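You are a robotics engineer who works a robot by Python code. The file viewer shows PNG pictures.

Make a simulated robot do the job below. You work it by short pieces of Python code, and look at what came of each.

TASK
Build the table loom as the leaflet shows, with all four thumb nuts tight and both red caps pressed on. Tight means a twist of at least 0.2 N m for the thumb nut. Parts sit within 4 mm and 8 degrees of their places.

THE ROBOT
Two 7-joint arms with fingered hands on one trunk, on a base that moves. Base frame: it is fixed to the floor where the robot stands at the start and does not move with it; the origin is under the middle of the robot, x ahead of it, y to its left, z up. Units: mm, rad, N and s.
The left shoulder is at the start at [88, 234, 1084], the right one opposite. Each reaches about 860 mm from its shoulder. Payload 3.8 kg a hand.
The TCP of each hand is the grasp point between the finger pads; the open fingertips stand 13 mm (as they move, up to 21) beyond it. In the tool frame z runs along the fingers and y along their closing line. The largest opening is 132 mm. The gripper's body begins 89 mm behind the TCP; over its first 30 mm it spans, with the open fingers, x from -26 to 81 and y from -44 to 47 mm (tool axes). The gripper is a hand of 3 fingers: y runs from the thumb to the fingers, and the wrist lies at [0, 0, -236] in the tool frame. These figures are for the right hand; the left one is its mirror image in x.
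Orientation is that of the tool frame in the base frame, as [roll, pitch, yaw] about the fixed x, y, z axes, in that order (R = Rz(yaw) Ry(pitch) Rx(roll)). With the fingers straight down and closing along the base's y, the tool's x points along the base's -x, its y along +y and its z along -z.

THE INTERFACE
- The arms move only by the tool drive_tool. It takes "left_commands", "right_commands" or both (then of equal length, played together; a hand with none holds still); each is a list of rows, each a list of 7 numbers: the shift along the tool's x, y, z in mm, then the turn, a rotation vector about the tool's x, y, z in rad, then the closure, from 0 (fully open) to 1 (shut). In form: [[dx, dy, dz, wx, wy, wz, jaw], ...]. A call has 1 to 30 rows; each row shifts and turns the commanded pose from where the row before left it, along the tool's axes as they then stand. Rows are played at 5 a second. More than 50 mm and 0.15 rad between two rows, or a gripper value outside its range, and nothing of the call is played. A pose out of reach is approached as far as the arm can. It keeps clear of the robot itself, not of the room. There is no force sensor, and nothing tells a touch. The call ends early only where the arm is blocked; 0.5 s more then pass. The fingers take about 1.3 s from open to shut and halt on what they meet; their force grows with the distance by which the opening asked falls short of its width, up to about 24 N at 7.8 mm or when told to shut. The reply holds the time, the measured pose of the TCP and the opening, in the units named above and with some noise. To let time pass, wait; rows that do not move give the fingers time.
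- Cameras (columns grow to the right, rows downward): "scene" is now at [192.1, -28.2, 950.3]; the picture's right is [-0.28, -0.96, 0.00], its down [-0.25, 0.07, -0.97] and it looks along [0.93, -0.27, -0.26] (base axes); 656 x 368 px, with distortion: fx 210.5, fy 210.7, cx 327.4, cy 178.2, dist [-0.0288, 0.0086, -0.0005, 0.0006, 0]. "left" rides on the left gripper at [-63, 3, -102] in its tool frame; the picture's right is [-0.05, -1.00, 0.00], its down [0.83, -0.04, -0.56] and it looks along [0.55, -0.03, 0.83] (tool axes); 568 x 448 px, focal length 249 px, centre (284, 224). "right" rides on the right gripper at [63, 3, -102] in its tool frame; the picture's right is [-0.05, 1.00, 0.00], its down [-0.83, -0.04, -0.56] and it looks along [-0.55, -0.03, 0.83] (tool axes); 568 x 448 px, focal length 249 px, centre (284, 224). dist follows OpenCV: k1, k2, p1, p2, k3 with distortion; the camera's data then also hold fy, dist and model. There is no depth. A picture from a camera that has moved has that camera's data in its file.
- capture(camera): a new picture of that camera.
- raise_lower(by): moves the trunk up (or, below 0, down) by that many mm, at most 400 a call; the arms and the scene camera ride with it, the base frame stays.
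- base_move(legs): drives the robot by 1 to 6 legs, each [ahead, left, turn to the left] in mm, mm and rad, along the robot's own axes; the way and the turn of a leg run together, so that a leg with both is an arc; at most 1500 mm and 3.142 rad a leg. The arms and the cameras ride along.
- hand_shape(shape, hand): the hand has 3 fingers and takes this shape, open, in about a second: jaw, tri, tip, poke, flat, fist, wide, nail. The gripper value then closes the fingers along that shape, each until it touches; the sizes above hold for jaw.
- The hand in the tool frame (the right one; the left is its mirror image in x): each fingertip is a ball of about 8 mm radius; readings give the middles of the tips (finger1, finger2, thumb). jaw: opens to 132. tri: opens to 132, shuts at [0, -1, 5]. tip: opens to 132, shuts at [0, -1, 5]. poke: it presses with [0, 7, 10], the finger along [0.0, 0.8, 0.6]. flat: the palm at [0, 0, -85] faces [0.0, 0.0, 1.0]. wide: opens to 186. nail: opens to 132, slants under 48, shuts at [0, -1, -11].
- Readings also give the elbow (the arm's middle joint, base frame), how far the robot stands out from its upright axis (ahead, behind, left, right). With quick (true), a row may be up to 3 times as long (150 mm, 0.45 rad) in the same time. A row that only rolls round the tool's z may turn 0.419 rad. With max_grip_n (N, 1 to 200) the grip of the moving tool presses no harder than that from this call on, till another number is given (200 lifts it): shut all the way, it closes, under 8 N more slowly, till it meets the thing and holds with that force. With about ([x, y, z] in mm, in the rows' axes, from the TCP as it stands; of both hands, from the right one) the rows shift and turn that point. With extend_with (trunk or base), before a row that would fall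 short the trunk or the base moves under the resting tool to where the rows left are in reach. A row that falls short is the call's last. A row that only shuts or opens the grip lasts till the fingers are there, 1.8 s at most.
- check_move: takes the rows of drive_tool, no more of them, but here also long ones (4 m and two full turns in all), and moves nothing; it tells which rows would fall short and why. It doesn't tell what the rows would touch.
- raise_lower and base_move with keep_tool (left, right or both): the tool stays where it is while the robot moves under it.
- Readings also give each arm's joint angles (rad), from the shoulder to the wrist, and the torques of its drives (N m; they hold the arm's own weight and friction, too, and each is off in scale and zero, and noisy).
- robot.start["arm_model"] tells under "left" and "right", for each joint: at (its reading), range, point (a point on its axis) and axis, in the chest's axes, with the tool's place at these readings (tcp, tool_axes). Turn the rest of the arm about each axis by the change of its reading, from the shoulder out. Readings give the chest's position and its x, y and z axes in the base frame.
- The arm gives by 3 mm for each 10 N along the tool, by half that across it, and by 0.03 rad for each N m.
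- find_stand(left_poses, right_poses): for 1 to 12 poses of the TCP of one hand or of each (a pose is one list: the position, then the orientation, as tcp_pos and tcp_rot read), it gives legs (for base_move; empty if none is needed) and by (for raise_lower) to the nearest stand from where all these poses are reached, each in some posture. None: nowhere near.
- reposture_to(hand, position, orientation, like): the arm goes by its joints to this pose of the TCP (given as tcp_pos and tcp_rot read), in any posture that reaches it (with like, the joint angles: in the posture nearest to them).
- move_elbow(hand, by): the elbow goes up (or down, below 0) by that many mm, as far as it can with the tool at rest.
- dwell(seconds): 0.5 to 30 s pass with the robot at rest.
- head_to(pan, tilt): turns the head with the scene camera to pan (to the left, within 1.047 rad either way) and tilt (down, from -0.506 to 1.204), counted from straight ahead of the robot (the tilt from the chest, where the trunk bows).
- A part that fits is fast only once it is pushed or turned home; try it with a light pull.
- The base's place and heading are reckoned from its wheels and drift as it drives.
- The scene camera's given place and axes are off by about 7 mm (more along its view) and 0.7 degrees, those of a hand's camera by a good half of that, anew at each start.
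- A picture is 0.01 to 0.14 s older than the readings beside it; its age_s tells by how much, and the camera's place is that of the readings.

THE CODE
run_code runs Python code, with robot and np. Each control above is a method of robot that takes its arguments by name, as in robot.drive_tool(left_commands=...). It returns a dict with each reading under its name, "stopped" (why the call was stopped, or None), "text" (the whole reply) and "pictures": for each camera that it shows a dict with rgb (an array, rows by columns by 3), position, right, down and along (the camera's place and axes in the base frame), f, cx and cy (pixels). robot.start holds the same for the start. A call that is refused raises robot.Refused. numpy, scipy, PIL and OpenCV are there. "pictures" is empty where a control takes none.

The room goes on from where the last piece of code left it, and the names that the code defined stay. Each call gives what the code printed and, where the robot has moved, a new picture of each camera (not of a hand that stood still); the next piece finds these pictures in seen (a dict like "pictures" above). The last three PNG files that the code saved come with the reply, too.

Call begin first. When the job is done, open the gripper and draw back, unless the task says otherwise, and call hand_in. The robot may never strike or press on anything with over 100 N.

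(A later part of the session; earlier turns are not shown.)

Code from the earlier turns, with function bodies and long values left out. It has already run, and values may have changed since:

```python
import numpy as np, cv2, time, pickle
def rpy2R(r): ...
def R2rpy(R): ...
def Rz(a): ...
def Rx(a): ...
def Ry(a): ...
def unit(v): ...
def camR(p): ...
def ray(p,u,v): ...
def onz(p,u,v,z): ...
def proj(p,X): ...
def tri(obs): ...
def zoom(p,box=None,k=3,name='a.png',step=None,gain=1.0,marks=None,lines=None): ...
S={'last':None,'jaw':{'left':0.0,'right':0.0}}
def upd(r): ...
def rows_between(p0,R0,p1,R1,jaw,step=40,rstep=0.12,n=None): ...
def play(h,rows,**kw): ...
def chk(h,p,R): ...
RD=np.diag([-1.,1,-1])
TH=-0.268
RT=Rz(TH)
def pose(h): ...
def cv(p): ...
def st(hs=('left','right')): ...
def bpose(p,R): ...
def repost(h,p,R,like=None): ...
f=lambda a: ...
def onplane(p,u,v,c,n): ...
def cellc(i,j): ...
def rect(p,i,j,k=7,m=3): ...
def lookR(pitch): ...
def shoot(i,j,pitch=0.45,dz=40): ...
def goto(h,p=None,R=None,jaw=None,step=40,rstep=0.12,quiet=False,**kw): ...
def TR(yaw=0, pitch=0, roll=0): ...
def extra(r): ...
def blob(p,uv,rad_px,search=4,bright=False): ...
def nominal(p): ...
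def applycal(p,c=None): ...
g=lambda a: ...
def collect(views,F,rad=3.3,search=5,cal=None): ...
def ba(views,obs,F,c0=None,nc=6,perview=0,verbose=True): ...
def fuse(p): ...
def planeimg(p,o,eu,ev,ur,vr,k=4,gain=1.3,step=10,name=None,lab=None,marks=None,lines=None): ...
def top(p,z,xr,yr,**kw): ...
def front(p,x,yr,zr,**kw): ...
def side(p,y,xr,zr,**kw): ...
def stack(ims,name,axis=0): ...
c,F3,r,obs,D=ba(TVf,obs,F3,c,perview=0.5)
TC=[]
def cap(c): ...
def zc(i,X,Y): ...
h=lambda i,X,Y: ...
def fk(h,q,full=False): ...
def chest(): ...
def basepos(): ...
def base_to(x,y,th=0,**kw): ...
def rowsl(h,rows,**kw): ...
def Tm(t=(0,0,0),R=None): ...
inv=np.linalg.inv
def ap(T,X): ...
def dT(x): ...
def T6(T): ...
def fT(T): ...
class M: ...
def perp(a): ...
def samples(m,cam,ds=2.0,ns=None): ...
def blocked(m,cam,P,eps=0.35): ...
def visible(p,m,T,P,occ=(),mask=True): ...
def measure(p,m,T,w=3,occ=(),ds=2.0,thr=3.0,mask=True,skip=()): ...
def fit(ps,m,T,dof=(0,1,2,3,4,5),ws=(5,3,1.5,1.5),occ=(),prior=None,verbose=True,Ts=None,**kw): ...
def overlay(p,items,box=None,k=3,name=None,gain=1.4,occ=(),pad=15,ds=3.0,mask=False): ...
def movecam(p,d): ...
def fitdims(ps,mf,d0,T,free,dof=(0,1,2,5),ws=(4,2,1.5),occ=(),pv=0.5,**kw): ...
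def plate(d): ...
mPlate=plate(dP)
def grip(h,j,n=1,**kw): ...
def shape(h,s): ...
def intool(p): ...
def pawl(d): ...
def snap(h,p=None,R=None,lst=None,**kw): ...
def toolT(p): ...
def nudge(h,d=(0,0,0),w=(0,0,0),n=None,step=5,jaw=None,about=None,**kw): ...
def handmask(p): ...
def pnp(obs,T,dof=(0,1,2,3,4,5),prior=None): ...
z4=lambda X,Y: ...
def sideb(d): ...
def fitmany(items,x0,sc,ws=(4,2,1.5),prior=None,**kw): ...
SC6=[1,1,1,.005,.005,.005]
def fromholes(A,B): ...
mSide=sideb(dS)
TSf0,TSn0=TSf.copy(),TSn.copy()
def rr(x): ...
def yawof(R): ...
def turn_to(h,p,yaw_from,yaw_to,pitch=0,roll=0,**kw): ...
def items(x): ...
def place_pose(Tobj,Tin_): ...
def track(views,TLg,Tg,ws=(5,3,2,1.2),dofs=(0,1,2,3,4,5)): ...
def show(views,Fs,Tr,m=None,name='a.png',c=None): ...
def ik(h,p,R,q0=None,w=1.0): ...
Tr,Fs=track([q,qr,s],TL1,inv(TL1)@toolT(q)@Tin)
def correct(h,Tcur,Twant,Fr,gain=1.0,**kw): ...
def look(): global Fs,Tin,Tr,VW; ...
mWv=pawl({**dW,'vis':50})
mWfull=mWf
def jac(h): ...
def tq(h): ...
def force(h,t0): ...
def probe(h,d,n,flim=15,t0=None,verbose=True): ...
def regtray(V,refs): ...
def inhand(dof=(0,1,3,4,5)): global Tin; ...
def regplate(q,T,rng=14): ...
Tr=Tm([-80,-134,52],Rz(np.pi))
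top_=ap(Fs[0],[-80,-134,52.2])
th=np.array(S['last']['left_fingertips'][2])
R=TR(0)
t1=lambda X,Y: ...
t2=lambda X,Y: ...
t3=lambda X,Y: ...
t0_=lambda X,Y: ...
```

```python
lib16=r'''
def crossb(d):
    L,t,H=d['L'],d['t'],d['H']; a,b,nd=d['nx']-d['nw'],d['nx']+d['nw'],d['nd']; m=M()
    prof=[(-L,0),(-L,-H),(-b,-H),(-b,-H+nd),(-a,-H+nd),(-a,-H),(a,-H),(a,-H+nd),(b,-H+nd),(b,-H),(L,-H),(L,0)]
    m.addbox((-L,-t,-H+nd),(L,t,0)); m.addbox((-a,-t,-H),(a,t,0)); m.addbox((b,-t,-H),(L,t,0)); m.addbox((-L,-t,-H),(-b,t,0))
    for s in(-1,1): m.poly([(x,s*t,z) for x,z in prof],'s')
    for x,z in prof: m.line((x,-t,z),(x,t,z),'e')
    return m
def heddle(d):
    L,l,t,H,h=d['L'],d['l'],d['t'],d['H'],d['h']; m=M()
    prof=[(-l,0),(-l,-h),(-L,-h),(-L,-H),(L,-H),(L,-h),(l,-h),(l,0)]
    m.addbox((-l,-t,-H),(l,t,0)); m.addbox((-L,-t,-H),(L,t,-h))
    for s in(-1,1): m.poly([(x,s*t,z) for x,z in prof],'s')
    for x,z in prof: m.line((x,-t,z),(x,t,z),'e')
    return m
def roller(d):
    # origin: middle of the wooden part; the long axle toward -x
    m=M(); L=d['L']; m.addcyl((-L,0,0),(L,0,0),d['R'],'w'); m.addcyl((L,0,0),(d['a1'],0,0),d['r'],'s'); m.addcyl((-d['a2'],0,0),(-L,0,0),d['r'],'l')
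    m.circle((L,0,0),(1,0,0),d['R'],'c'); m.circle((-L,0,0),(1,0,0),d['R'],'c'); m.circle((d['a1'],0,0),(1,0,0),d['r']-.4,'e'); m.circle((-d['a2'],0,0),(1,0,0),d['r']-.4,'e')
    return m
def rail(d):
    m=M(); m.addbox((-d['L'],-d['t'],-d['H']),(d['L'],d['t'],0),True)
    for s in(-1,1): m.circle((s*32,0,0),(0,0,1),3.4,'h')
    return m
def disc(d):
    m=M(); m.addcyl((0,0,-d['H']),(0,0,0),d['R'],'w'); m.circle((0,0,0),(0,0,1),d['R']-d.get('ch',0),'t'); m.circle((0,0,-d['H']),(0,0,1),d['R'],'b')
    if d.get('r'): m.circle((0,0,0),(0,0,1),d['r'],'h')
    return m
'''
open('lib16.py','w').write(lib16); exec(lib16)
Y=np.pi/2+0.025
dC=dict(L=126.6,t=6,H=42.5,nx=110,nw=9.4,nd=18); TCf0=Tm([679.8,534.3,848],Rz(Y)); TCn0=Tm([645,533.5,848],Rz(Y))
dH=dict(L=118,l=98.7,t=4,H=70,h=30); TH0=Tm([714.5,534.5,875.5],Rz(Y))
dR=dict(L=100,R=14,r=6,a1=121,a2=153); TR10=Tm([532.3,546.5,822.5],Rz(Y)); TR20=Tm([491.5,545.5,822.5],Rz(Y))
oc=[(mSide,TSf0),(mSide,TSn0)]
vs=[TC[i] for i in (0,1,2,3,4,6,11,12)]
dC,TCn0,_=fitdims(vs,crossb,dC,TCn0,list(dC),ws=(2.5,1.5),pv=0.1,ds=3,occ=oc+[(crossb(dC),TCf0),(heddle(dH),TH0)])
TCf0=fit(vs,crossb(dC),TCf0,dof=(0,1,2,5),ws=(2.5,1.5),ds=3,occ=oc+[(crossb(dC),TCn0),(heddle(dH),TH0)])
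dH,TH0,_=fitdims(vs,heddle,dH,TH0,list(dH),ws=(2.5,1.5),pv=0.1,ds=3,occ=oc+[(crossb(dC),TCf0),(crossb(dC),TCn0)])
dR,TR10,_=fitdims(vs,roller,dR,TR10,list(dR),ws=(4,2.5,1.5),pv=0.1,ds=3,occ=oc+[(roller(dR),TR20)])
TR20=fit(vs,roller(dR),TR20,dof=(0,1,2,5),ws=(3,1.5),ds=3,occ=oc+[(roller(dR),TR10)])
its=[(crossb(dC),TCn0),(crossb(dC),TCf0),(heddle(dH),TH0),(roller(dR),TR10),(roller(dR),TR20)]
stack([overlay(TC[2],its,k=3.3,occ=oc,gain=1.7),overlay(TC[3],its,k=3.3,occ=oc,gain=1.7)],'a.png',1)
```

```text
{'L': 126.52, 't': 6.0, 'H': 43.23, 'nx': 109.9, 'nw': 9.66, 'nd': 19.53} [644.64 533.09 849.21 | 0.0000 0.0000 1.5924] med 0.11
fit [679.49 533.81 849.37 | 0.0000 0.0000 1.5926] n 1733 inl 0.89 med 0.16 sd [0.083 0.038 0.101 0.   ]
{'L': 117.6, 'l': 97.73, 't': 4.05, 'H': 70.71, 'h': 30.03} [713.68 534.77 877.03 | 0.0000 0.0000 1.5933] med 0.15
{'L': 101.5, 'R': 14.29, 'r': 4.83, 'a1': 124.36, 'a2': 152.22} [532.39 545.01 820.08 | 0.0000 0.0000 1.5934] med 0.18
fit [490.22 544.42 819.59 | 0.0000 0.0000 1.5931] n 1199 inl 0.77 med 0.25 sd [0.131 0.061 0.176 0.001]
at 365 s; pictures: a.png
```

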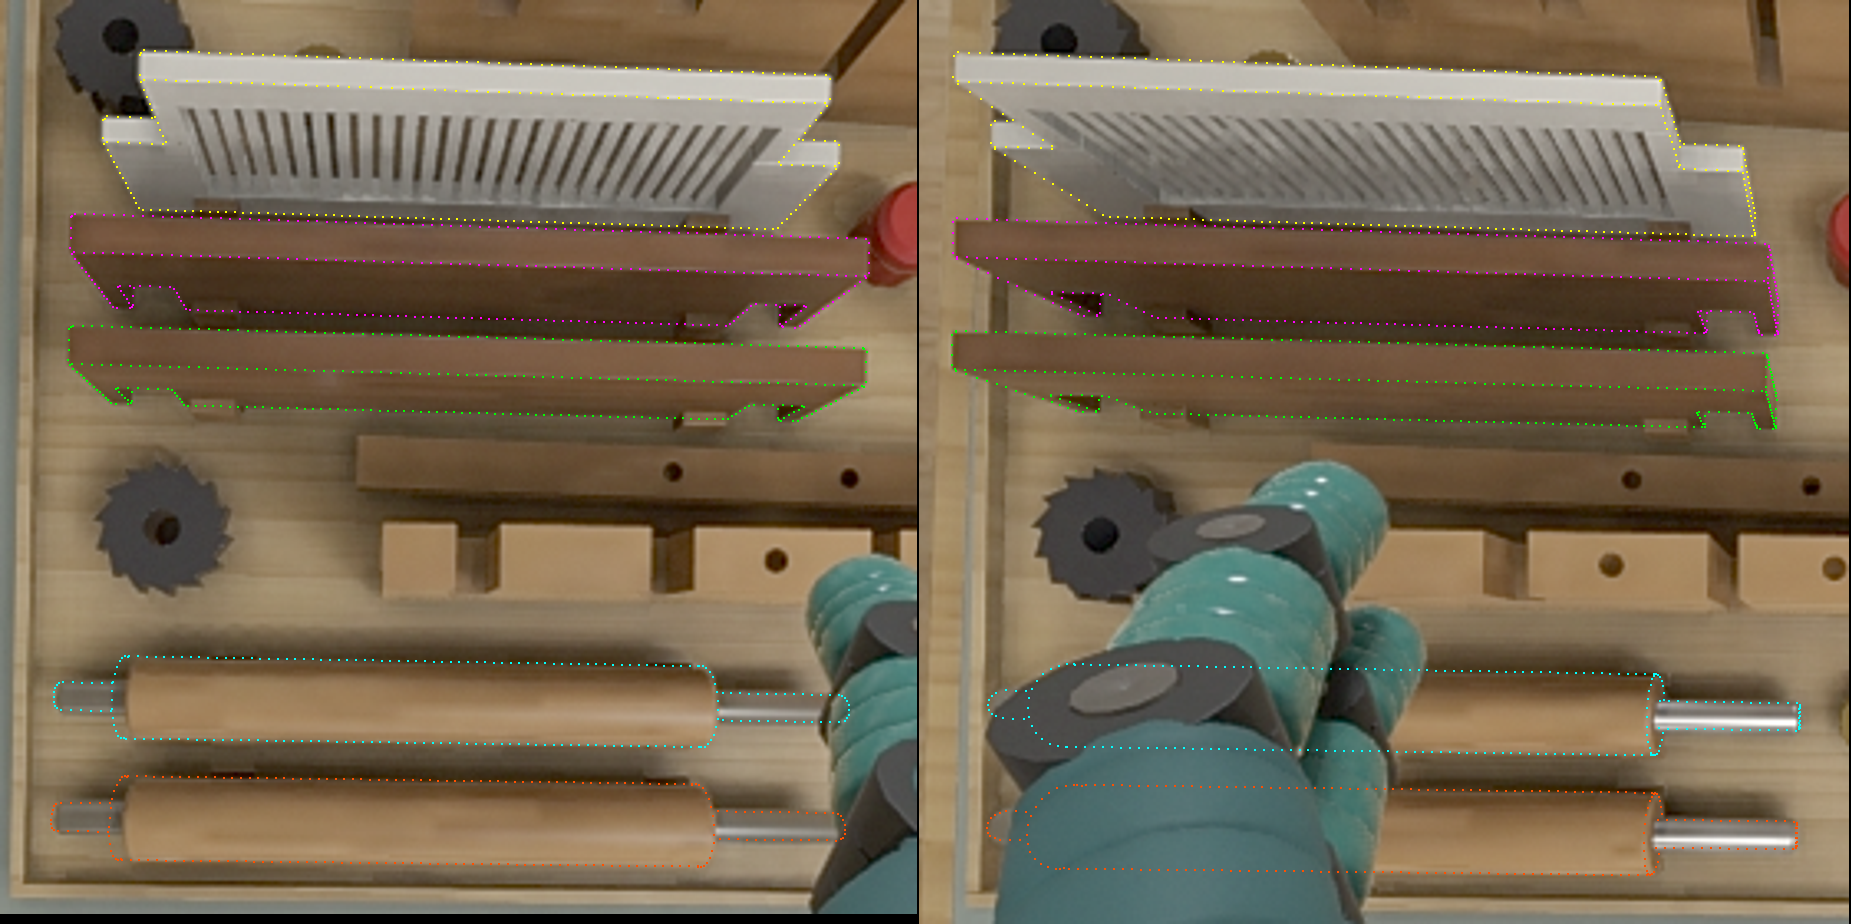

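```python
mCross=crossb({**dC,'H':43.6,'nd':19.8,'nx':110,'nw':9.5}); mHed=heddle(dH)
dL=dict(L=145,t=9,H=12); mRail=rail(dL); TRf0=fromholes(F3['rf1'],F3['rf2']); TRn0=fromholes(F3['rn1'],F3['rn2'])
TRAY={'sn':(mSide,TSn0),'sf':(mSide,TSf0),'cn':(mCross,TCn0),'cf':(mCross,TCf0),'h':(mHed,TH0),'rn':(mRail,TRn0),'rf':(mRail,TRf0)}
def trayT(x): return Tm(np.r_[x[:2],0])@Tm([650,420,0],Rz(x[2]))@Tm([-650,-420,0])
def regtray(q,rng=12):
    refs=list(TRAY.values()); best=None; x0=S['trayx']
    for dx in np.arange(-rng,rng+1,4):
        for dy in np.arange(-rng,rng+1,6):
            x=x0+[dx,dy,0]; sc=sum(measure(q,m,trayT(x)@T,2,ds=8)['w'].sum() for m,T in refs)
            if best is None or sc>best[0]: best=(sc,x)
    def items(x): return [(q,m,trayT(x)@T,[(a,trayT(x)@b) for a,b in refs if b is not T]) for m,T in refs]
    x=fitmany(items,best[1],[1,1,.005],ws=(4,2.5,1.5),ds=4); S['trayx']=x; print('tray',x); return trayT(x)
base_to(160,120)
grip('left',0.68)
q=snap('left',[640,400,1000],TR(np.pi/2,0,0.35))
S['trayx']=np.array([8,0,-.005]); DT=regtray(q)
overlay(q,[(m,DT@T) for m,T in TRAY.values()],k=2.5,name='a.png');
```

```text
base (array([155.773, 101.16 ]), 0.01100000000000001) 
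grip left 0.68 w 41.1 [[-11.9, 28.3, 4.6], [11.6, 28.3, 4.9], [0.5, -29.4, 4.1]] 
fitmany med 0.18 inl 0.93 [364, 326, 116, 151, 147, 259, 43]
tray [17.853 -7.922 -0.016]
at 374 s; pictures: scene, right, left, a.png
```

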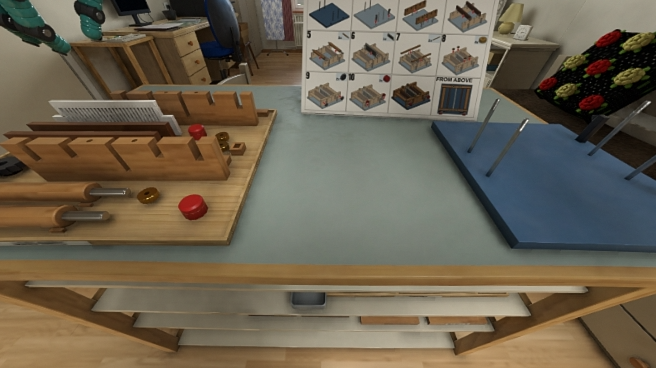

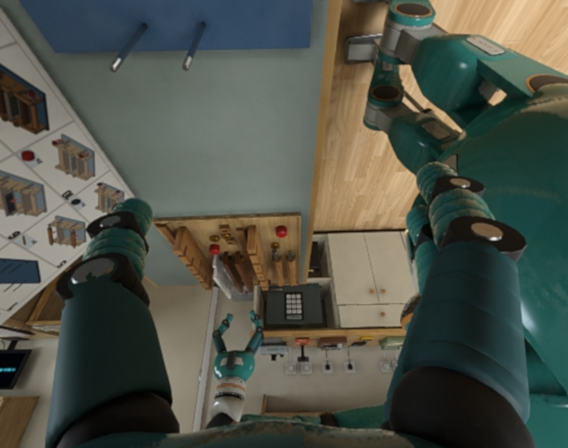

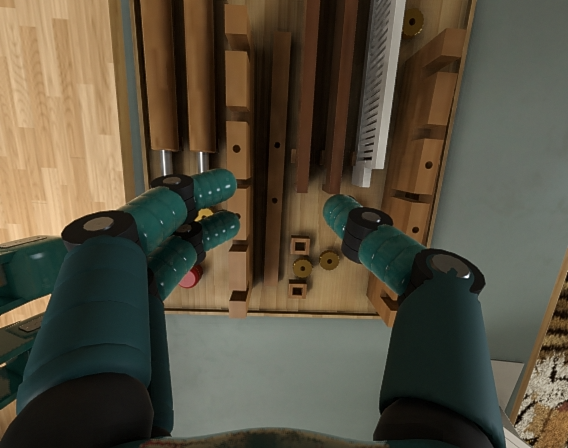

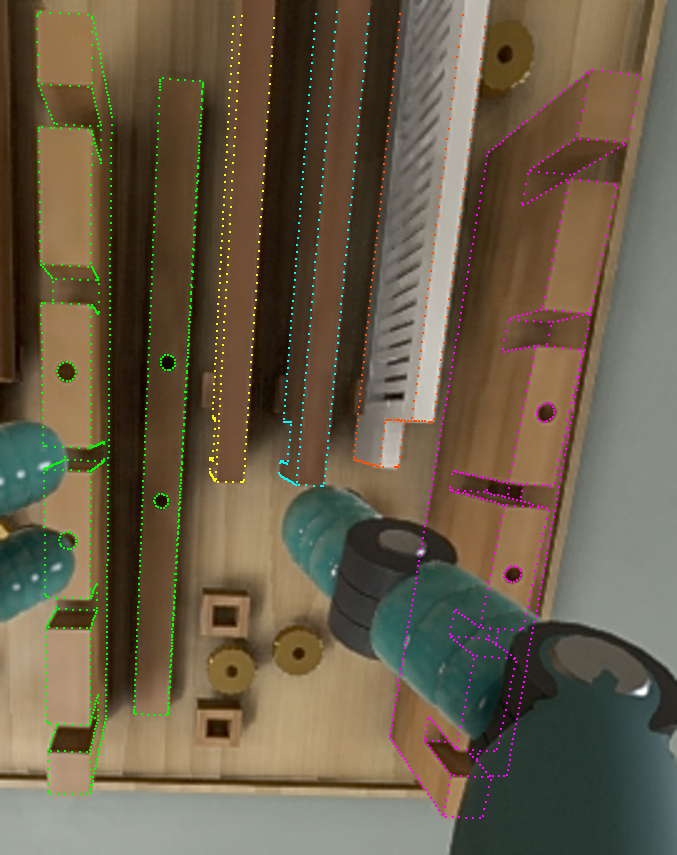

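```python
lib17=r'''
OT=np.zeros(3)
def toT(p): return RT.T@(np.array(p,float)-OT)
def pose(h):
    r=S['last']; return toT(r[h+'_tcp_pos']), RT.T@rpy2R(r[h+'_tcp_rot'])
def cv(p):
    q=dict(p)
    for k in('right','down','along'): q[k]=RT.T@np.array(p[k],float)
    q['position']=toT(p['position']); return q
def basepos():
    b=S['last']['robot x, y, heading']; return toT([b[0],b[1],0])[:2],b[2]-TH
def chest():
    r=S['last']; return toT(r['chest position']),RT.T@np.array(r['chest axes']).T
def bpose(p,R): return [float(x) for x in (*(RT@np.array(p,float)+OT),*R2rpy(RT@R))]
def st(hs=('left','right')):
    r=S['last']
    if isinstance(hs,str): hs=[hs]
    for h in hs:
        p,R=pose(h)
        print(h,p.round(1),'x',R[:,0].round(3),'z',R[:,2].round(3),'w',r[h+'_gripper_width'],r[h+'_shape'],'q',r[h+'_joint angles'],'elb',toT(r[h+'_elbow']).round())
    print('t',r['clock'],'base',basepos()[0].round(1),round(basepos()[1],3),'trunk',r['trunk travel left (down, up)'])
def anchor(DT):
    global RT,OT,TH
    OT=OT+RT@DT[:3,3]; RT=RT@DT[:3,:3]; TH=np.arctan2(RT[1,0],RT[0,0]); S['trayx']=np.zeros(3)
def gotoT(h,T,**kw): return goto(h,T[:3,3],T[:3,:3],**kw)
def curT(h): return Tm(*pose(h))
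def yawT(T): return np.arctan2(T[1,0],T[0,0])
'''
open('lib17.py','w').write(lib17); exec(lib17)
anchor(DT); st()
G0=Tm([0,0,-11],RD)     # tool in the board's frame
gotoT('left',Tm([0,0,40])@TSn0@G0,step=25)
q=snap('left'); Tq=fit(q,mSide,TSn0,dof=(0,1,5),ds=2); e=inv(toolT(q))@Tq@G0; print(fT(e))
overlay(q,[(mSide,Tq)],k=2.5,name='a.png');
```

```text
left [622.5 411.1 999.3] x [ 0.022 -0.939 -0.342] z [-0.004  0.342 -0.94 ] w 41.1 jaw q [1.62, 1.082, -1.403, 1.651, -1.641, 1.733, 0.892] elb [ 410.  536. 1249.]
right [ 500.6 -153.8 1078.1] x [ 0.022 -0.922 -0.386] z [-0.004  0.386 -0.923] w 132.1 jaw q [0.813, 1.363, -0.211, 2.047, 1.951, -1.707, -2.234] elb [ 303. -423. 1167.]
t 374.3 base [142.8 101.3] 0.027 trunk [-482.0, -1.0]
goto left [582.2 413.5 902.1] err [ 0.3 -0.6 -1.9] [-0.002 -0.007 -0.006] w 41.2
fit [582.20 413.29 875.00 | 0.0000 0.0000 1.5990] n 364 inl 0.98 med 0.12 sd [0.056 0.037 0.001]
[-0.04 -0.67 37.86 | -0.0054 -0.0018 -0.0063]
at 376 s; pictures: scene, left, a.png
```

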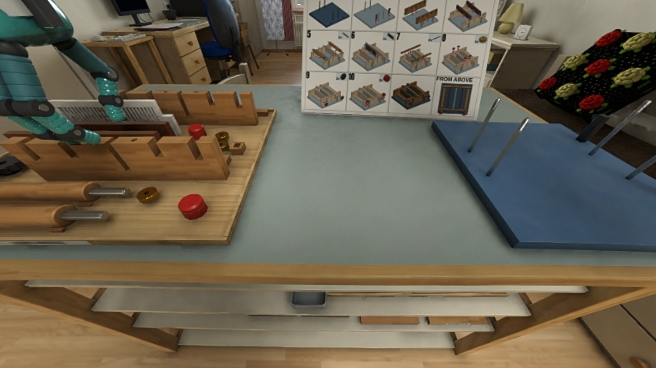

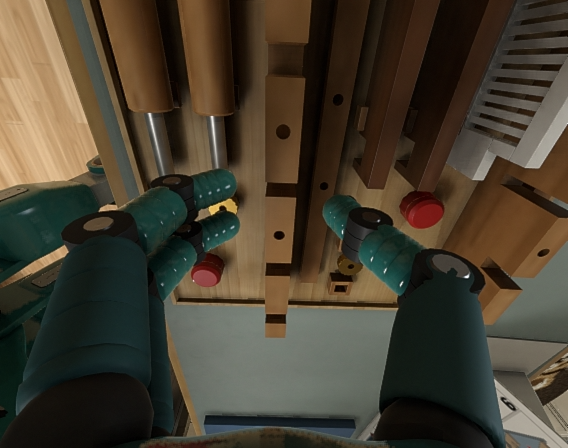

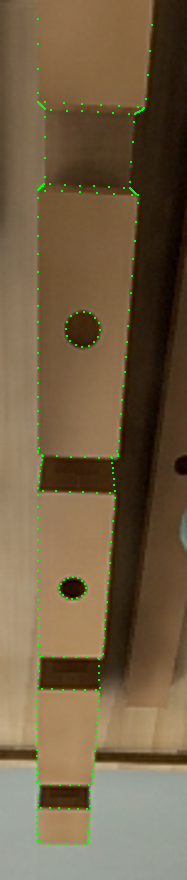

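```python
def move_by_tool(h,e,step=10,**kw):
    """move the commanded pose by e (in the tool frame)"""
    T0=curT(h); T1=T0@e; return rowsl(h,rows_between(T0[:3,3],T0[:3,:3],T1[:3,3],T1[:3,:3],S['jaw'][h],step=step,rstep=0.05),**kw)
move_by_tool('left',e)
qa=snap('left'); Ta=fit(qa,mSide,Tq,dof=(0,1,5),ds=2); print(fT(inv(toolT(qa))@Ta@G0))
grip('left',1.0,max_grip_n=5); grip('left',1.0,2,max_grip_n=15)
t0=tq('left'); nudge('left',(0,0,12),step=4); print(force('left',t0)); nudge('left',(0,0,60),step=12)
q=snap('left'); print(q['tips'])
Tin=fit(q,mSide,inv(toolT(qa))@Ta,Ts=[toolT(q)],ds=2,ws=(4,2,1.2)); print(fT(Tin@G0))
overlay(q,[(mSide,toolT(q)@Tin)],k=2.5,name='a.png');
```

```text
fit [582.32 412.72 875.00 | 0.0000 0.0000 1.5980] n 368 inl 0.86 med 0.22 sd [0.07  0.036 0.001]
[-0.52 -0.35 -0.93 | 0.0045 0.0071 0.0021]
grip left 1.0 w 12.4 [[-12.3, 16.3, 4.8], [11.5, 15.6, 5.1], [0.3, -14.1, 4.7]] 
grip left 1.0 w 10.8 [[-12.0, 13.8, 5.3], [12.3, 13.2, 4.9], [0.2, -10.3, 3.0]] 
[ 0.54   0.052 -2.458 -0.005  0.043  0.008]
[[-12.0, 14.2, 3.1], [12.3, 13.2, 4.9], [0.2, -9.4, 2.6]]
fit [-1.36 -1.45 -12.73 | -0.0373 -3.1406 -0.0362] n 350 inl 0.95 med 0.13 sd [0.045 0.032 0.11  0.005 0.001 0.   ]
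[-1.36 -1.70 -1.74 | 0.0231 0.0006 -0.0238]
at 384 s; pictures: scene, left, a.png
```

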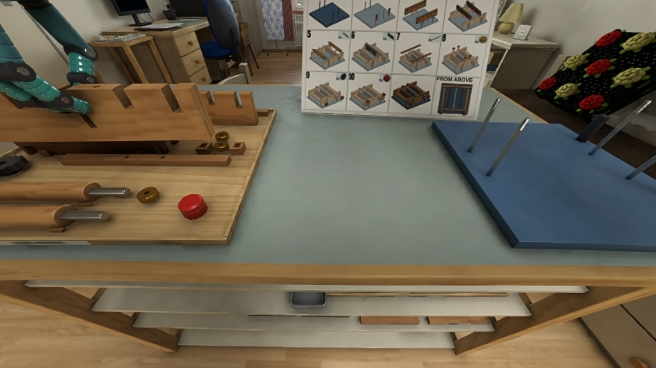

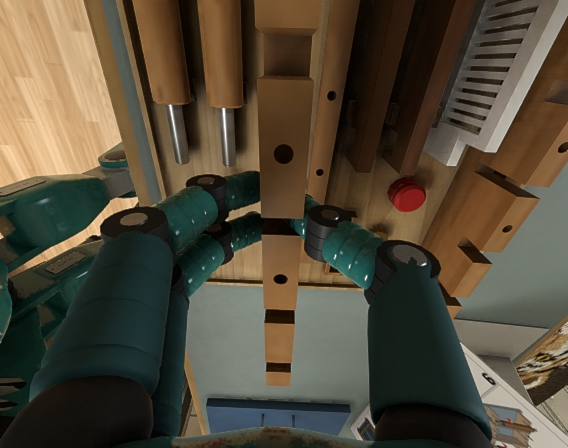

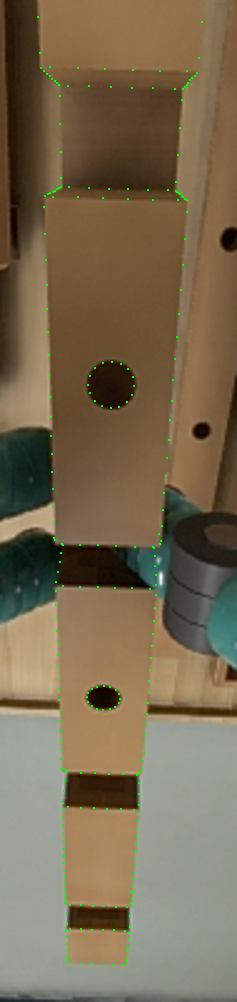

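```python
grip('left',1.0,1,max_grip_n=8)
goto('left',[600,380,1010],quiet=True,step=20)
goto('left',[610,330,1010],TR(np.pi),quiet=True,step=20,rstep=0.08)
def inhand(m,dof=(0,1,2,3,4,5),prior=[2,2,2,.03,.03,.03],ws=(5,2.5,1.2),**kw):
    global Tin
    q=snap('left'); Tin=fit(q,m,Tin,Ts=[toolT(q)],dof=dof,ds=2,ws=ws,prior=prior,verbose=False,**kw); print('inhand',fT(Tin@Tm(R=RD)),q['tips']); return q
q=inhand(mSide)
base_to(130,-250)
q=snap('left',[617,-200,1020],TR(np.pi)); q=inhand(mSide)
def regloom(q,T,mods,rng=14,occ=()):
    best=None
    for dx in np.arange(-rng,rng+1,4):
        for dy in np.arange(-rng,rng+1,4):
            Tt=Tm([dx,dy,0])@T; sc=sum(measure(q,m,Tt@Tr_,2.5,ds=8,occ=occ)['w'].sum() for m,Tr_ in mods)
            if best is None or sc>best[0]: best=(sc,Tt)
    return fitloom(q,best[1],mods,ws=(5,3,1.5),occ=occ,dof=(0,1,5))
def fitloom(q,T,mods,ws=(4,2.5,1.5),occ=(),dof=(0,1,2,3,4,5),prior=[5,5,1,.003,.003,.02],ds=3):
    dof=list(dof)
    def full(x): y=np.zeros(6); y[dof]=x; return T@dT(y)
    def items(x):
        F_=full(x); return [(q,m,F_@Tr_,list(occ)+[(a,F_@b) for a,b in mods if b is not Tr_]) for m,Tr_ in mods]
    x=fitmany(items,np.zeros(len(dof)),np.array(SC6)[dof],ws=ws,ds=ds,prior=lambda y:y/np.array(prior)[dof]); print('  loom',q['cam'],fT(full(x))); return full(x)
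LOOM=[(mPlate,np.eye(4)),(mWv,Tm([80,-134,52.2])),(mWv,Tm([-80,-134,52.2],Rz(np.pi)))]
TL1=regloom(q,Tm([617,-256,817.4],Rz(-0.018)),LOOM,occ=[(mSide,toolT(q)@Tin)])
overlay(q,[(m,TL1@T) for m,T in LOOM]+[(mSide,toolT(q)@Tin)],k=2,name='a.png');
```

```text
grip left 1.0 w 9.1 [[-12.0, 14.0, 4.6], [12.3, 13.2, 4.9], [0.0, -10.0, 3.1]] 
inhand [-1.36 -1.31 -12.23 | 0.0494 0.0035 -0.0274] [[-12.0, 14.0, 4.6], [12.3, 13.2, 4.9], [0.0, -10.0, 3.1]]
base (array([ 127.36 , -242.584]), np.float64(-0.007462569893685822)) 
goto left [ 619.7 -200.1 1025.3] err [ 2.7 -0.1  5.3] [ 0.003 -0.002  0.001] w 8.6
inhand [-1.32 -1.38 -12.21 | 0.0514 0.0042 -0.0266] [[-12.0, 14.0, 4.6], [12.3, 13.2, 4.9], [0.0, -10.0, 3.1]]
fitmany med 0.20 inl 0.82 [440, 65, 49]
  loom left [617.14 -257.23 817.40 | 0.0000 0.0000 -0.0174]
at 398 s; pictures: scene, right, left, a.png
```

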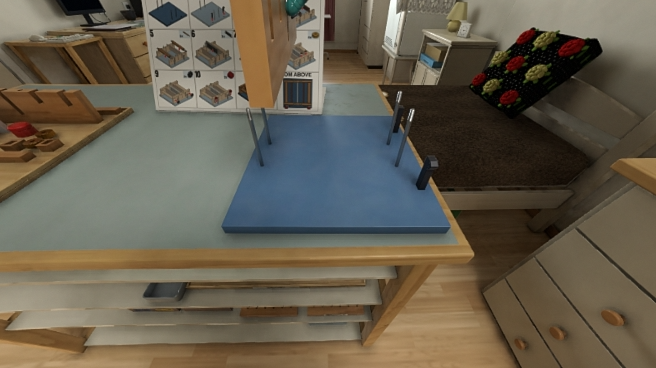

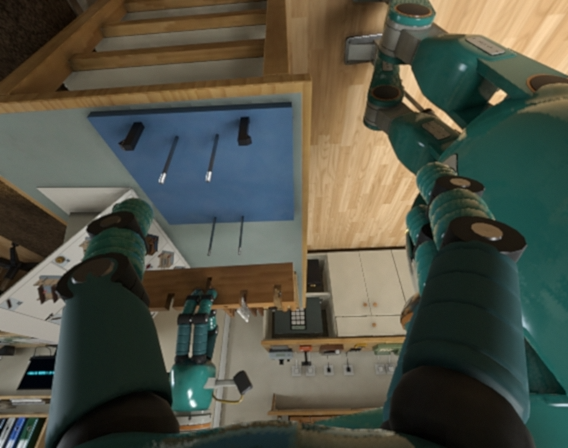

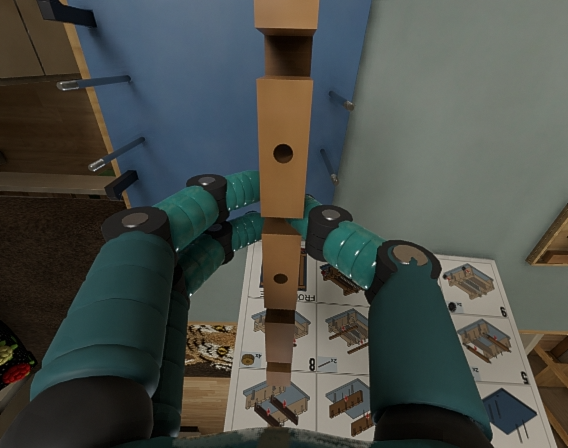

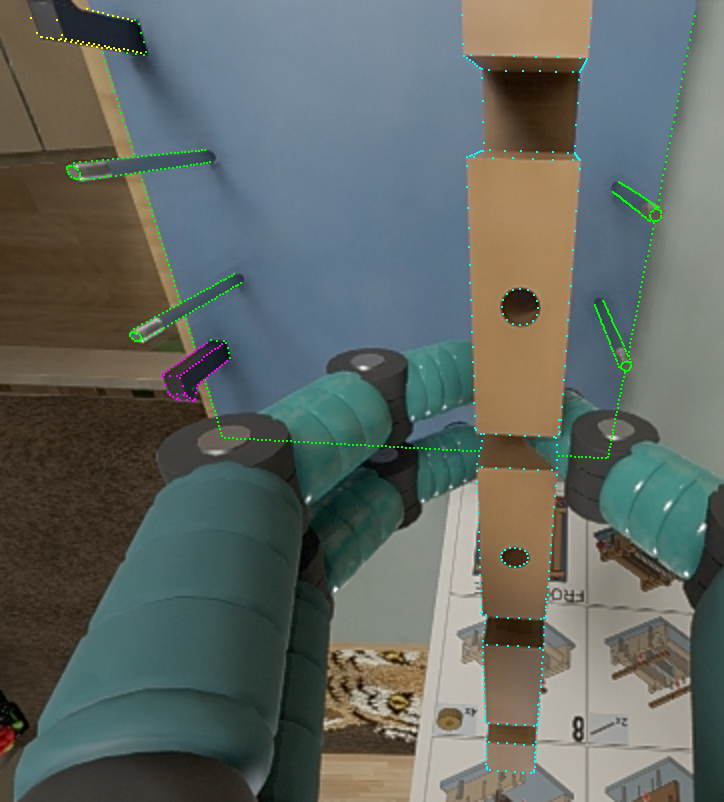

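```python
def look(m,cams=('left','right','scene'),ws=(4,2.5,1.2),prior=[3,3,3,.03,.03,.03],showit=True,c=(0,0,0),w=110,k=2.5,dof=(0,1,2,3,4,5),ds=2.5):
    global Tr,Fs,VW,Tin
    upd(robot.dwell(seconds=0.5)); VW=[cap(c_) for c_ in cams]
    Fs=[]
    for v in VW:
        Fs.append(fitloom(v,TL1,LOOM,occ=[(m,TL1@Tr)],prior=[3,3,1.5,.004,.004,.008]))
    dof=list(dof)
    def full(x): y=np.zeros(6); y[dof]=x; return Tr@dT(y)
    def items(x): return [(v,m,F_@full(x),[(a,F_@b) for a,b in LOOM]) for v,F_ in zip(VW,Fs)]
    x=fitmany(items,np.zeros(len(dof)),np.array(SC6)[dof],ws=ws,ds=ds,prior=lambda y:y/np.array(prior)[dof]); Tr=full(x); print('part',fT(Tr),'sd',S['sd'].round(3))
    if showit:
        ims=[]
        for v,F_ in zip(VW,Fs):
            cc=proj(v,ap(F_@Tr,c)); ww=w; ims.append(overlay(v,[(m,F_@Tr)]+[(a,F_@b) for a,b in LOOM],k=k,box=np.r_[cc-ww,cc+ww],gain=1.6))
        stack(ims,'a.png',1)
Tw=Tm([0,110,97.5+70+8],Rz(np.pi))
gotoT('left',TL1@Tm([0,0,15])@Tw@inv(Tin),step=20); gotoT('left',TL1@Tw@inv(Tin),step=8)
goto('right',[600,-330,960],TR(np.pi/2,0,0.7),step=30)
upd(robot.head_to(pan=0.3,tilt=0.5))
q=inhand(mSide); Tr=inv(TL1)@toolT(q)@Tin; look(mSide,c=(0,0,-60)); print('err',fT(inv(Tw)@Tr))
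```

```text
goto left [ 621.4 -148.7  993.4] err [ 1.2  0.6 -2.4] [0.001 0.003 0.005] w 8.6
goto left [ 619.4 -148.8  980.2] err [-0.9  0.5 -0.6] [ 0.002 -0.006 -0.002] w 8.6
goto right [ 603.5 -328.6  962.3] err [3.5 1.4 2.3] [-0.004 -0.     0.003] w 132.1
inhand [-1.31 -1.39 -12.18 | 0.0517 0.0044 -0.0260] [[-12.0, 14.0, 4.6], [12.3, 13.2, 4.9], [0.0, -10.0, 3.1]]
fitmany med 0.16 inl 0.85 [250, 63, 9]
  loom left [616.17 -257.56 818.81 | 0.0057 0.0135 -0.0151]
fitmany med 0.09 inl 0.92 [451, 0, 0]
  loom right [616.45 -257.84 817.60 | 0.0002 0.0014 -0.0165]
fitmany med 0.12 inl 0.87 [558, 37, 60]
  loom scene [615.38 -258.06 817.51 | -0.0027 -0.0011 -0.0175]
fitmany med 0.25 inl 0.78 [119, 619, 531]
part [-0.12 110.25 175.72 | 0.0066 -0.0049 -3.1392] sd [0.066 0.09  0.057 0.003 0.001 0.001]
err [0.12 -0.25 0.22 | 0.0031 0.0042 0.0023]
at 405 s; pictures: scene, right, left, a.png
```

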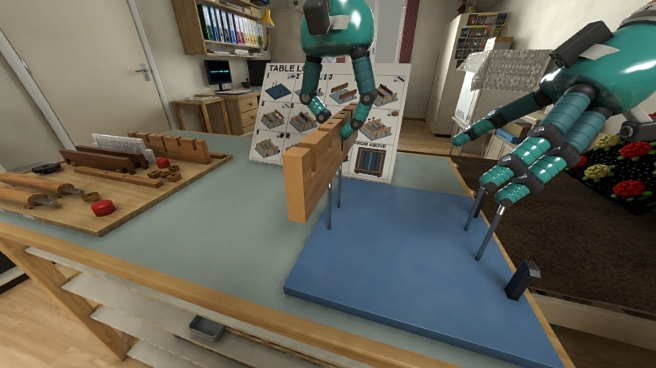

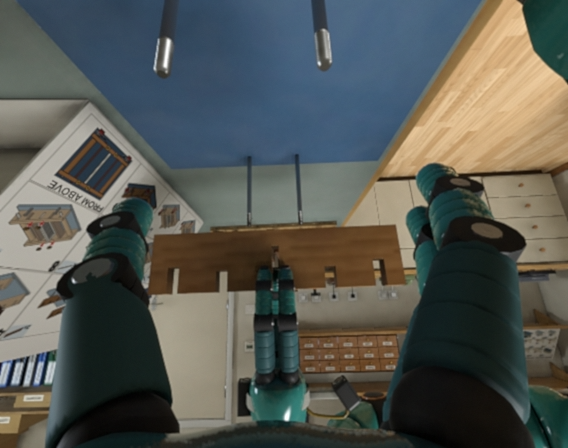

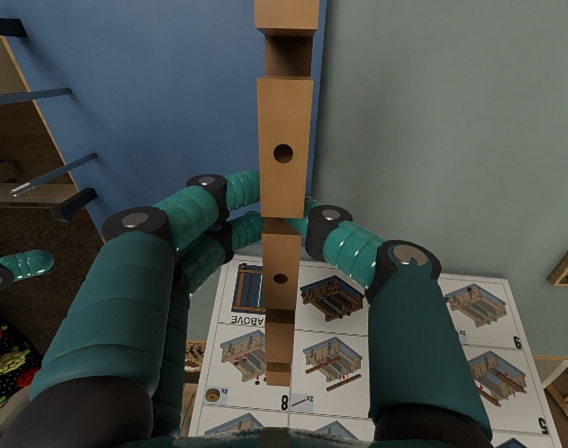

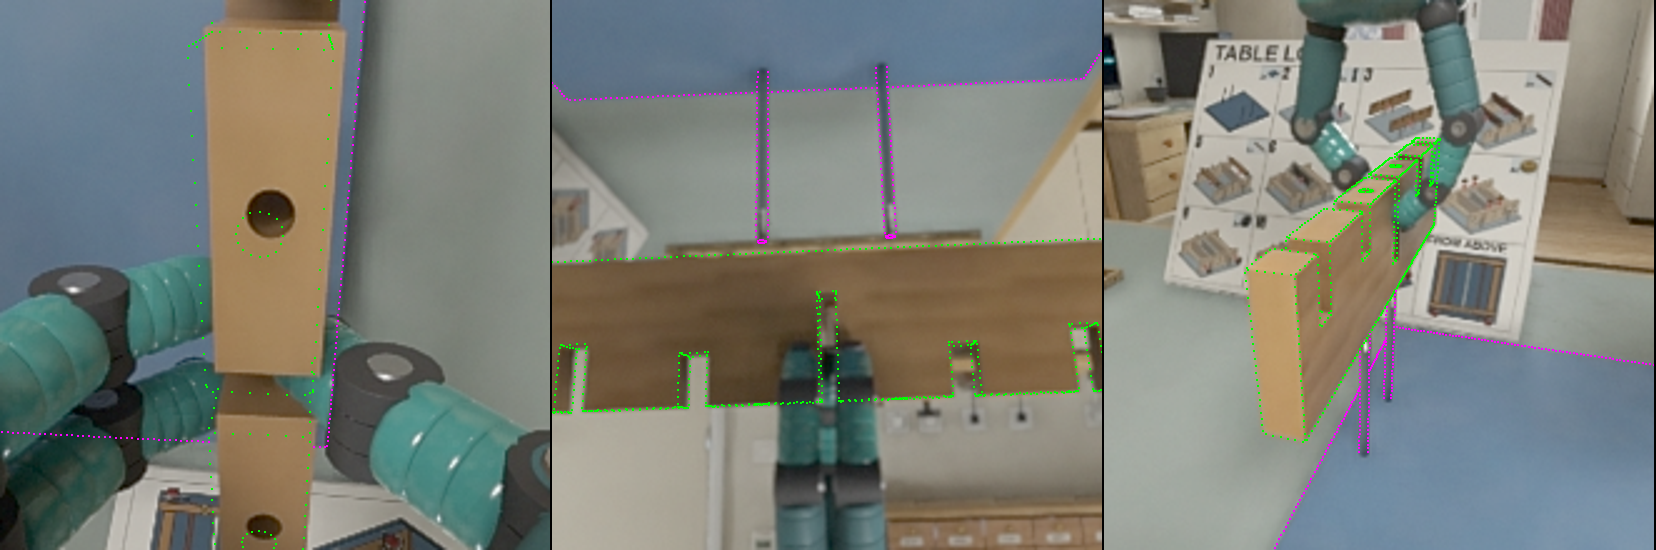

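```python
PRI={'left':[.5,.5,.5,.0015,.0015,.0015],'right':[.7,.7,.7,.002,.002,.002],'scene':[1.5,1.5,1.5,.004,.004,.004]}
def joint(VW,m,ws=(4,2.5,1.2),prior=[3,3,3,.03,.03,.03],dof=(0,1,2,3,4,5),ds=3,update=True):
    global Tr,TL1,VC
    dof=list(dof) if m is not None else []; nd=len(dof)
    def unp(x):
        y=np.zeros(6); y[dof]=x[3:3+nd]; return TL1@dT([x[0],x[1],0,0,0,x[2]]),(Tr@dT(y) if m is not None else None),[movecam(v,d) for v,d in zip(VW,x[3+nd:].reshape(-1,6))]
    def items(x):
        F_,T_,vs=unp(x); al=[(a,F_@b) for a,b in LOOM]+([(m,F_@T_)] if m is not None else [])
        return [(v,a,b,[o for o in al if o[1] is not b]) for v in vs for a,b in al]
    for v in VW: handmask(v); v['_g']=cv2.GaussianBlur(v['rgb'].astype(np.float32),(0,0),0.6)
    pr=np.r_[[9,9,.05],np.array(prior)[dof]*3,np.concatenate([PRI[v['cam']] for v in VW])]/3
    x=fitmany(items,np.zeros(len(pr)),np.r_[[1,1,.005],np.array(SC6)[dof],SC6*len(VW)],ws=ws,ds=ds,prior=lambda y:y/pr)
    TL1,T_,VC=unp(x)
    if m is not None: Tr=T_; print('part',fT(Tr),'sd',S['sd'][3:3+nd].round(3))
    print('loom',fT(TL1),'cams',x[3+nd:].reshape(-1,6)[:,:3].round(1).tolist())
def look(m,cams=('left','right','scene'),showit=True,c=(0,0,0),w=110,k=2.5,**kw):
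    global VW
    upd(robot.dwell(seconds=0.5)); VW=[cap(c_) for c_ in cams]; joint(VW,m,**kw)
    if showit: showj(m,c,w,k)
def showj(m,c=(0,0,0),w=110,k=2.5,name='a.png'):
    ims=[]
    for v in VC:
        cc=proj(v,ap(TL1@Tr,c) if m is not None else ap(TL1,c)); ims.append(overlay(v,([(m,TL1@Tr)] if m is not None else [])+[(a,TL1@b) for a,b in LOOM],k=k,box=np.r_[cc-w,cc+w],gain=1.6))
    stack(ims,name,1)
t_=time.time(); joint(VW,mSide); showj(mSide,(0,0,-60)); print('err',fT(inv(Tw)@Tr),'holes',ap(Tr,[[32,0,-70],[-32,0,-70]]),time.time()-t_)
```

```text
fitmany med 0.15 inl 0.88 [242, 62, 10, 238, 442, 0, 0, 526, 540, 34, 59, 448]
part [-0.42 109.52 175.87 | -0.0074 -0.0075 3.1375] sd [0.145 0.194 0.124 0.002 0.001 0.001]
loom [616.69 -257.62 817.40 | 0.0000 0.0000 -0.0169] cams [[-0.0, -1.2, 1.2], [0.0, -0.0, -0.2], [1.4, 0.4, 0.0]]
err [0.42 0.48 0.37 | -0.0048 0.0047 -0.0040] holes [[-32.091 109.982 105.721]
 [ 31.908 109.723 106.024]] 3.232484817504883
at 405 s; pictures: a.png
```

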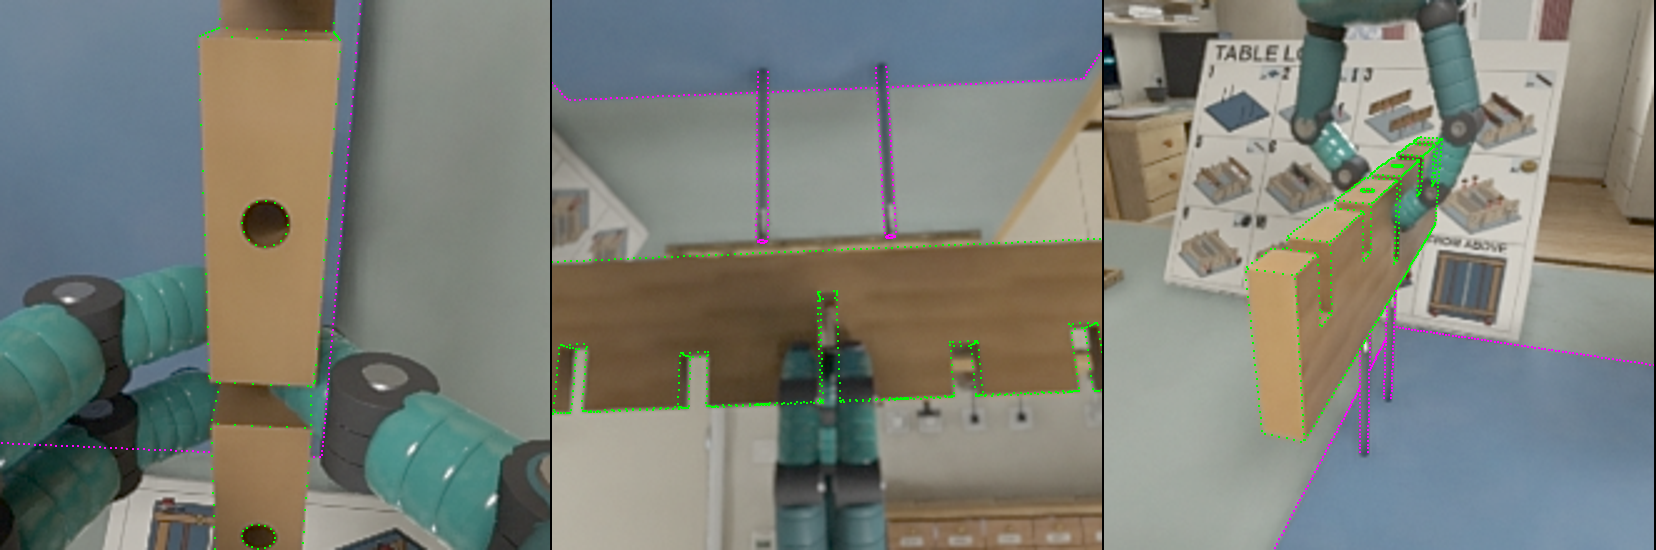

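```python
nudge('left',(0,0,-3),n=2); t0=tq('left'); z0=pose('left')[0][2]
lg=probe('left',(0,0,-2),9,flim=4,t0=t0); Tr=Tm([0,0,-3-2*len(lg)])@Tr; look(mSide,c=(0,0,-60))
```

```text
0 [-2.3  2.1 -4.4] F [ 0.1 -0.7 -1.1] M [ 0.08  0.02 -0.01]
1 [-0.5  0.2 -4.9] F [ 0.1 -0.  -0. ] M [ 0.02  0.01 -0.02]
2 [-0.2  0.3 -6.5] F [0.4 0.1 1.4] M [ 0.02 -0.04 -0.01]
3 [-0.2 -0.3 -8. ] F [ 0.1 -0.4 -0.2] M [ 0.04  0.05 -0.02]
4 [ 0.1  0.5 -9.5] F [ 0.1 -0.1 -0.2] M [-0.    0.02 -0.01]
5 [ -0.1   0.8 -11.7] F [ 0.1 -0.4 -0.2] M [ 0.02  0.02 -0.  ]
6 [ -0.    0.7 -14.7] F [ 0.1 -0.3 -0.1] M [ 0.03  0.01 -0.01]
7 [  0.7   0.1 -16.9] F [ 0.  -0.2 -0.2] M [ 0.02  0.02 -0.01]
8 [ -0.8  -0.7 -18.2] F [ 0.1 -1.  -0. ] M [ 0.12  0.02 -0.03]
fitmany med 0.14 inl 0.87 [220, 61, 0, 240, 407, 0, 0, 534, 509, 35, 62, 472]
part [-1.46 110.16 156.18 | -0.0136 -0.0030 3.1396] sd [0.161 0.165 0.12  0.002 0.001 0.001]
loom [616.81 -257.79 817.40 | 0.0000 0.0000 -0.0168] cams [[-0.1, -1.1, 1.0], [0.3, -0.0, -0.2], [1.3, 0.2, 0.2]]
at 411 s; pictures: scene, left, a.png
```

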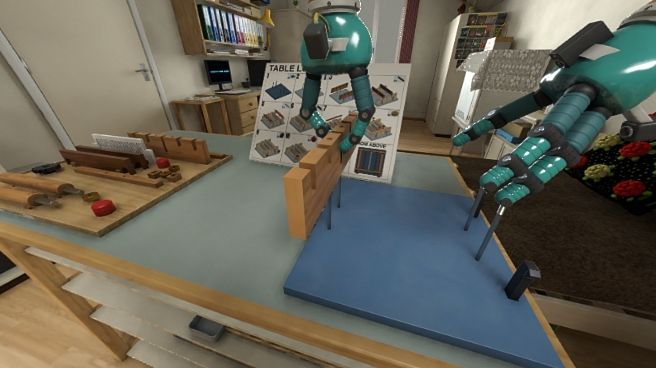

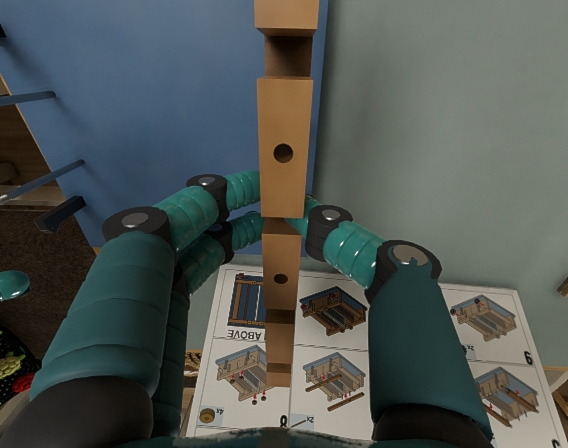

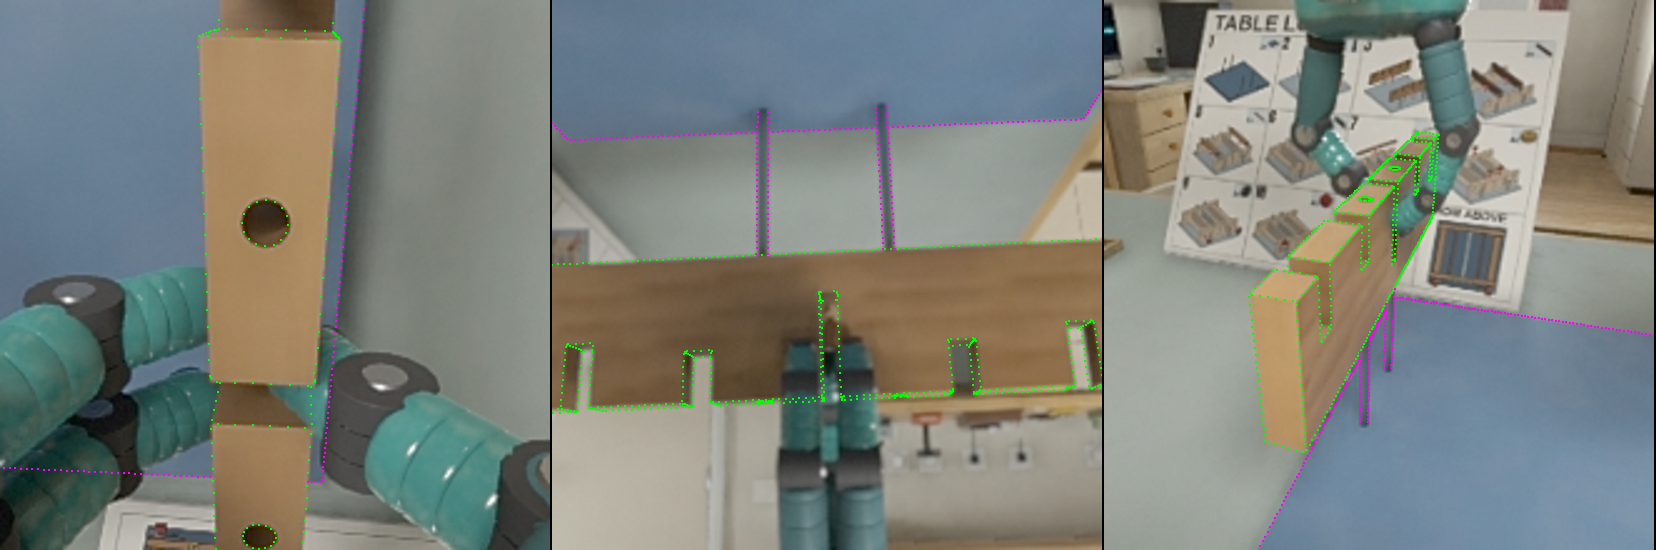

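```python
lib18=r'''
def slide(h,u,dist,step=4,flim=6,t0=None,comp=0.15,dead=0.8,verbose=True):
    u=unit(u); t0=tq(h) if t0 is None else t0; p0=pose(h)[0]; done=0; lat=np.zeros(3); log=[]
    while done<dist-1e-6:
        s_=min(step,dist-done); nudge(h,u*s_+lat,n=1); done+=s_; F_=force(h,t0); ax=-F_[:3]@u; fl=F_[:3]+ax*u
        lat=comp*fl if np.linalg.norm(fl)>dead else np.zeros(3); log.append('%.0f:%.1f%s'%(done,ax,fl.round(1).tolist()))
        if ax>flim or S['last'].get('stopped'): break
    if verbose: print('slide',' '.join(log),'moved',(pose(h)[0]-p0).round(1))
    return done,ax
'''
open('lib18.py','w').write(lib18); exec(lib18)
Tw=Tm([0,110,Tr[2,3]-3],Rz(np.pi)); correct('left',Tr,Tw,TL1); Tr=Tw
d,ax=slide('left',(0,0,-1),40,t0=t0); Tr=Tm([0,0,-d])@Tr; look(mSide,showit=False)
if ax<6:
    Tw=Tm([0,110,Tr[2,3]-3],Rz(np.pi)); correct('left',Tr,Tw,TL1); Tr=Tw
    d,ax=slide('left',(0,0,-1),Tr[2,3]-74,t0=t0); Tr=Tm([0,0,-d])@Tr
    d,ax=slide('left',(0,0,-1),9,step=1.5,t0=t0); Tr[2,3]=70
look(mSide,c=(0,0,-30))
```

```text
slide 4:-0.7[0.1, -0.7, 0.0] 8:-1.2[0.1, -0.8, 0.0] 12:-1.2[0.3, -0.2, 0.0] 16:-1.0[0.4, -0.3, 0.0] 20:-0.8[0.7, -0.1, 0.0] 24:-1.1[0.5, -0.2, 0.0] 28:-1.4[0.4, -0.3, 0.0] 32:0.0[0.6, 0.1, 0.0] 36:-1.5[0.3, -0.4, 0.0] 40:0.0[0.2, -0.1, 0.0] moved [ -0.8  -0.7 -40.8]
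fitmany med 0.12 inl 0.91 [136, 48, 0, 246, 343, 0, 0, 523, 377, 36, 63, 444]
part [0.45 109.45 112.67 | 0.0033 -0.0022 3.1380] sd [0.166 0.172 0.123 0.002 0.001 0.001]
loom [616.04 -257.70 817.40 | 0.0000 0.0000 -0.0185] cams [[0.0, -1.5, 1.3], [-0.6, 0.0, -0.1], [0.6, 0.1, 0.2]]
slide 4:-1.5[0.5, 0.0, 0.0] 8:-1.5[0.6, -0.5, 0.0] 12:-0.4[0.4, 0.1, 0.0] 16:-0.9[0.4, -0.2, 0.0] 20:0.2[0.3, 0.2, 0.0] 24:-0.6[2.2, 0.1, 0.0] 28:1.4[3.5, 0.7, 0.0] 32:-0.5[2.5, -0.3, 0.0] 36:-1.0[1.0, -0.6, 0.0] moved [ -0.   -0.2 -35.6]
slide 2:0.4[0.0, -0.1, 0.0] 3:0.4[0.1, -0.1, 0.0] 4:1.2[0.7, -1.8, 0.0] 6:7.2[-0.3, 0.1, 0.0] moved [-0.3  0.8 -2.7]
fitmany med 0.13 inl 0.89 [169, 2, 0, 222, 246, 0, 0, 522, 412, 37, 63, 396]
part [-0.03 110.37 70.67 | 0.0029 0.0107 3.1377] sd [0.139 0.08  0.152 0.002 0.001 0.001]
loom [615.98 -256.52 817.40 | 0.0000 0.0000 -0.0174] cams [[0.0, -0.0, 0.3], [-0.6, 1.2, -0.1], [0.9, 1.3, 0.4]]
at 426 s; pictures: scene, left, a.png
```

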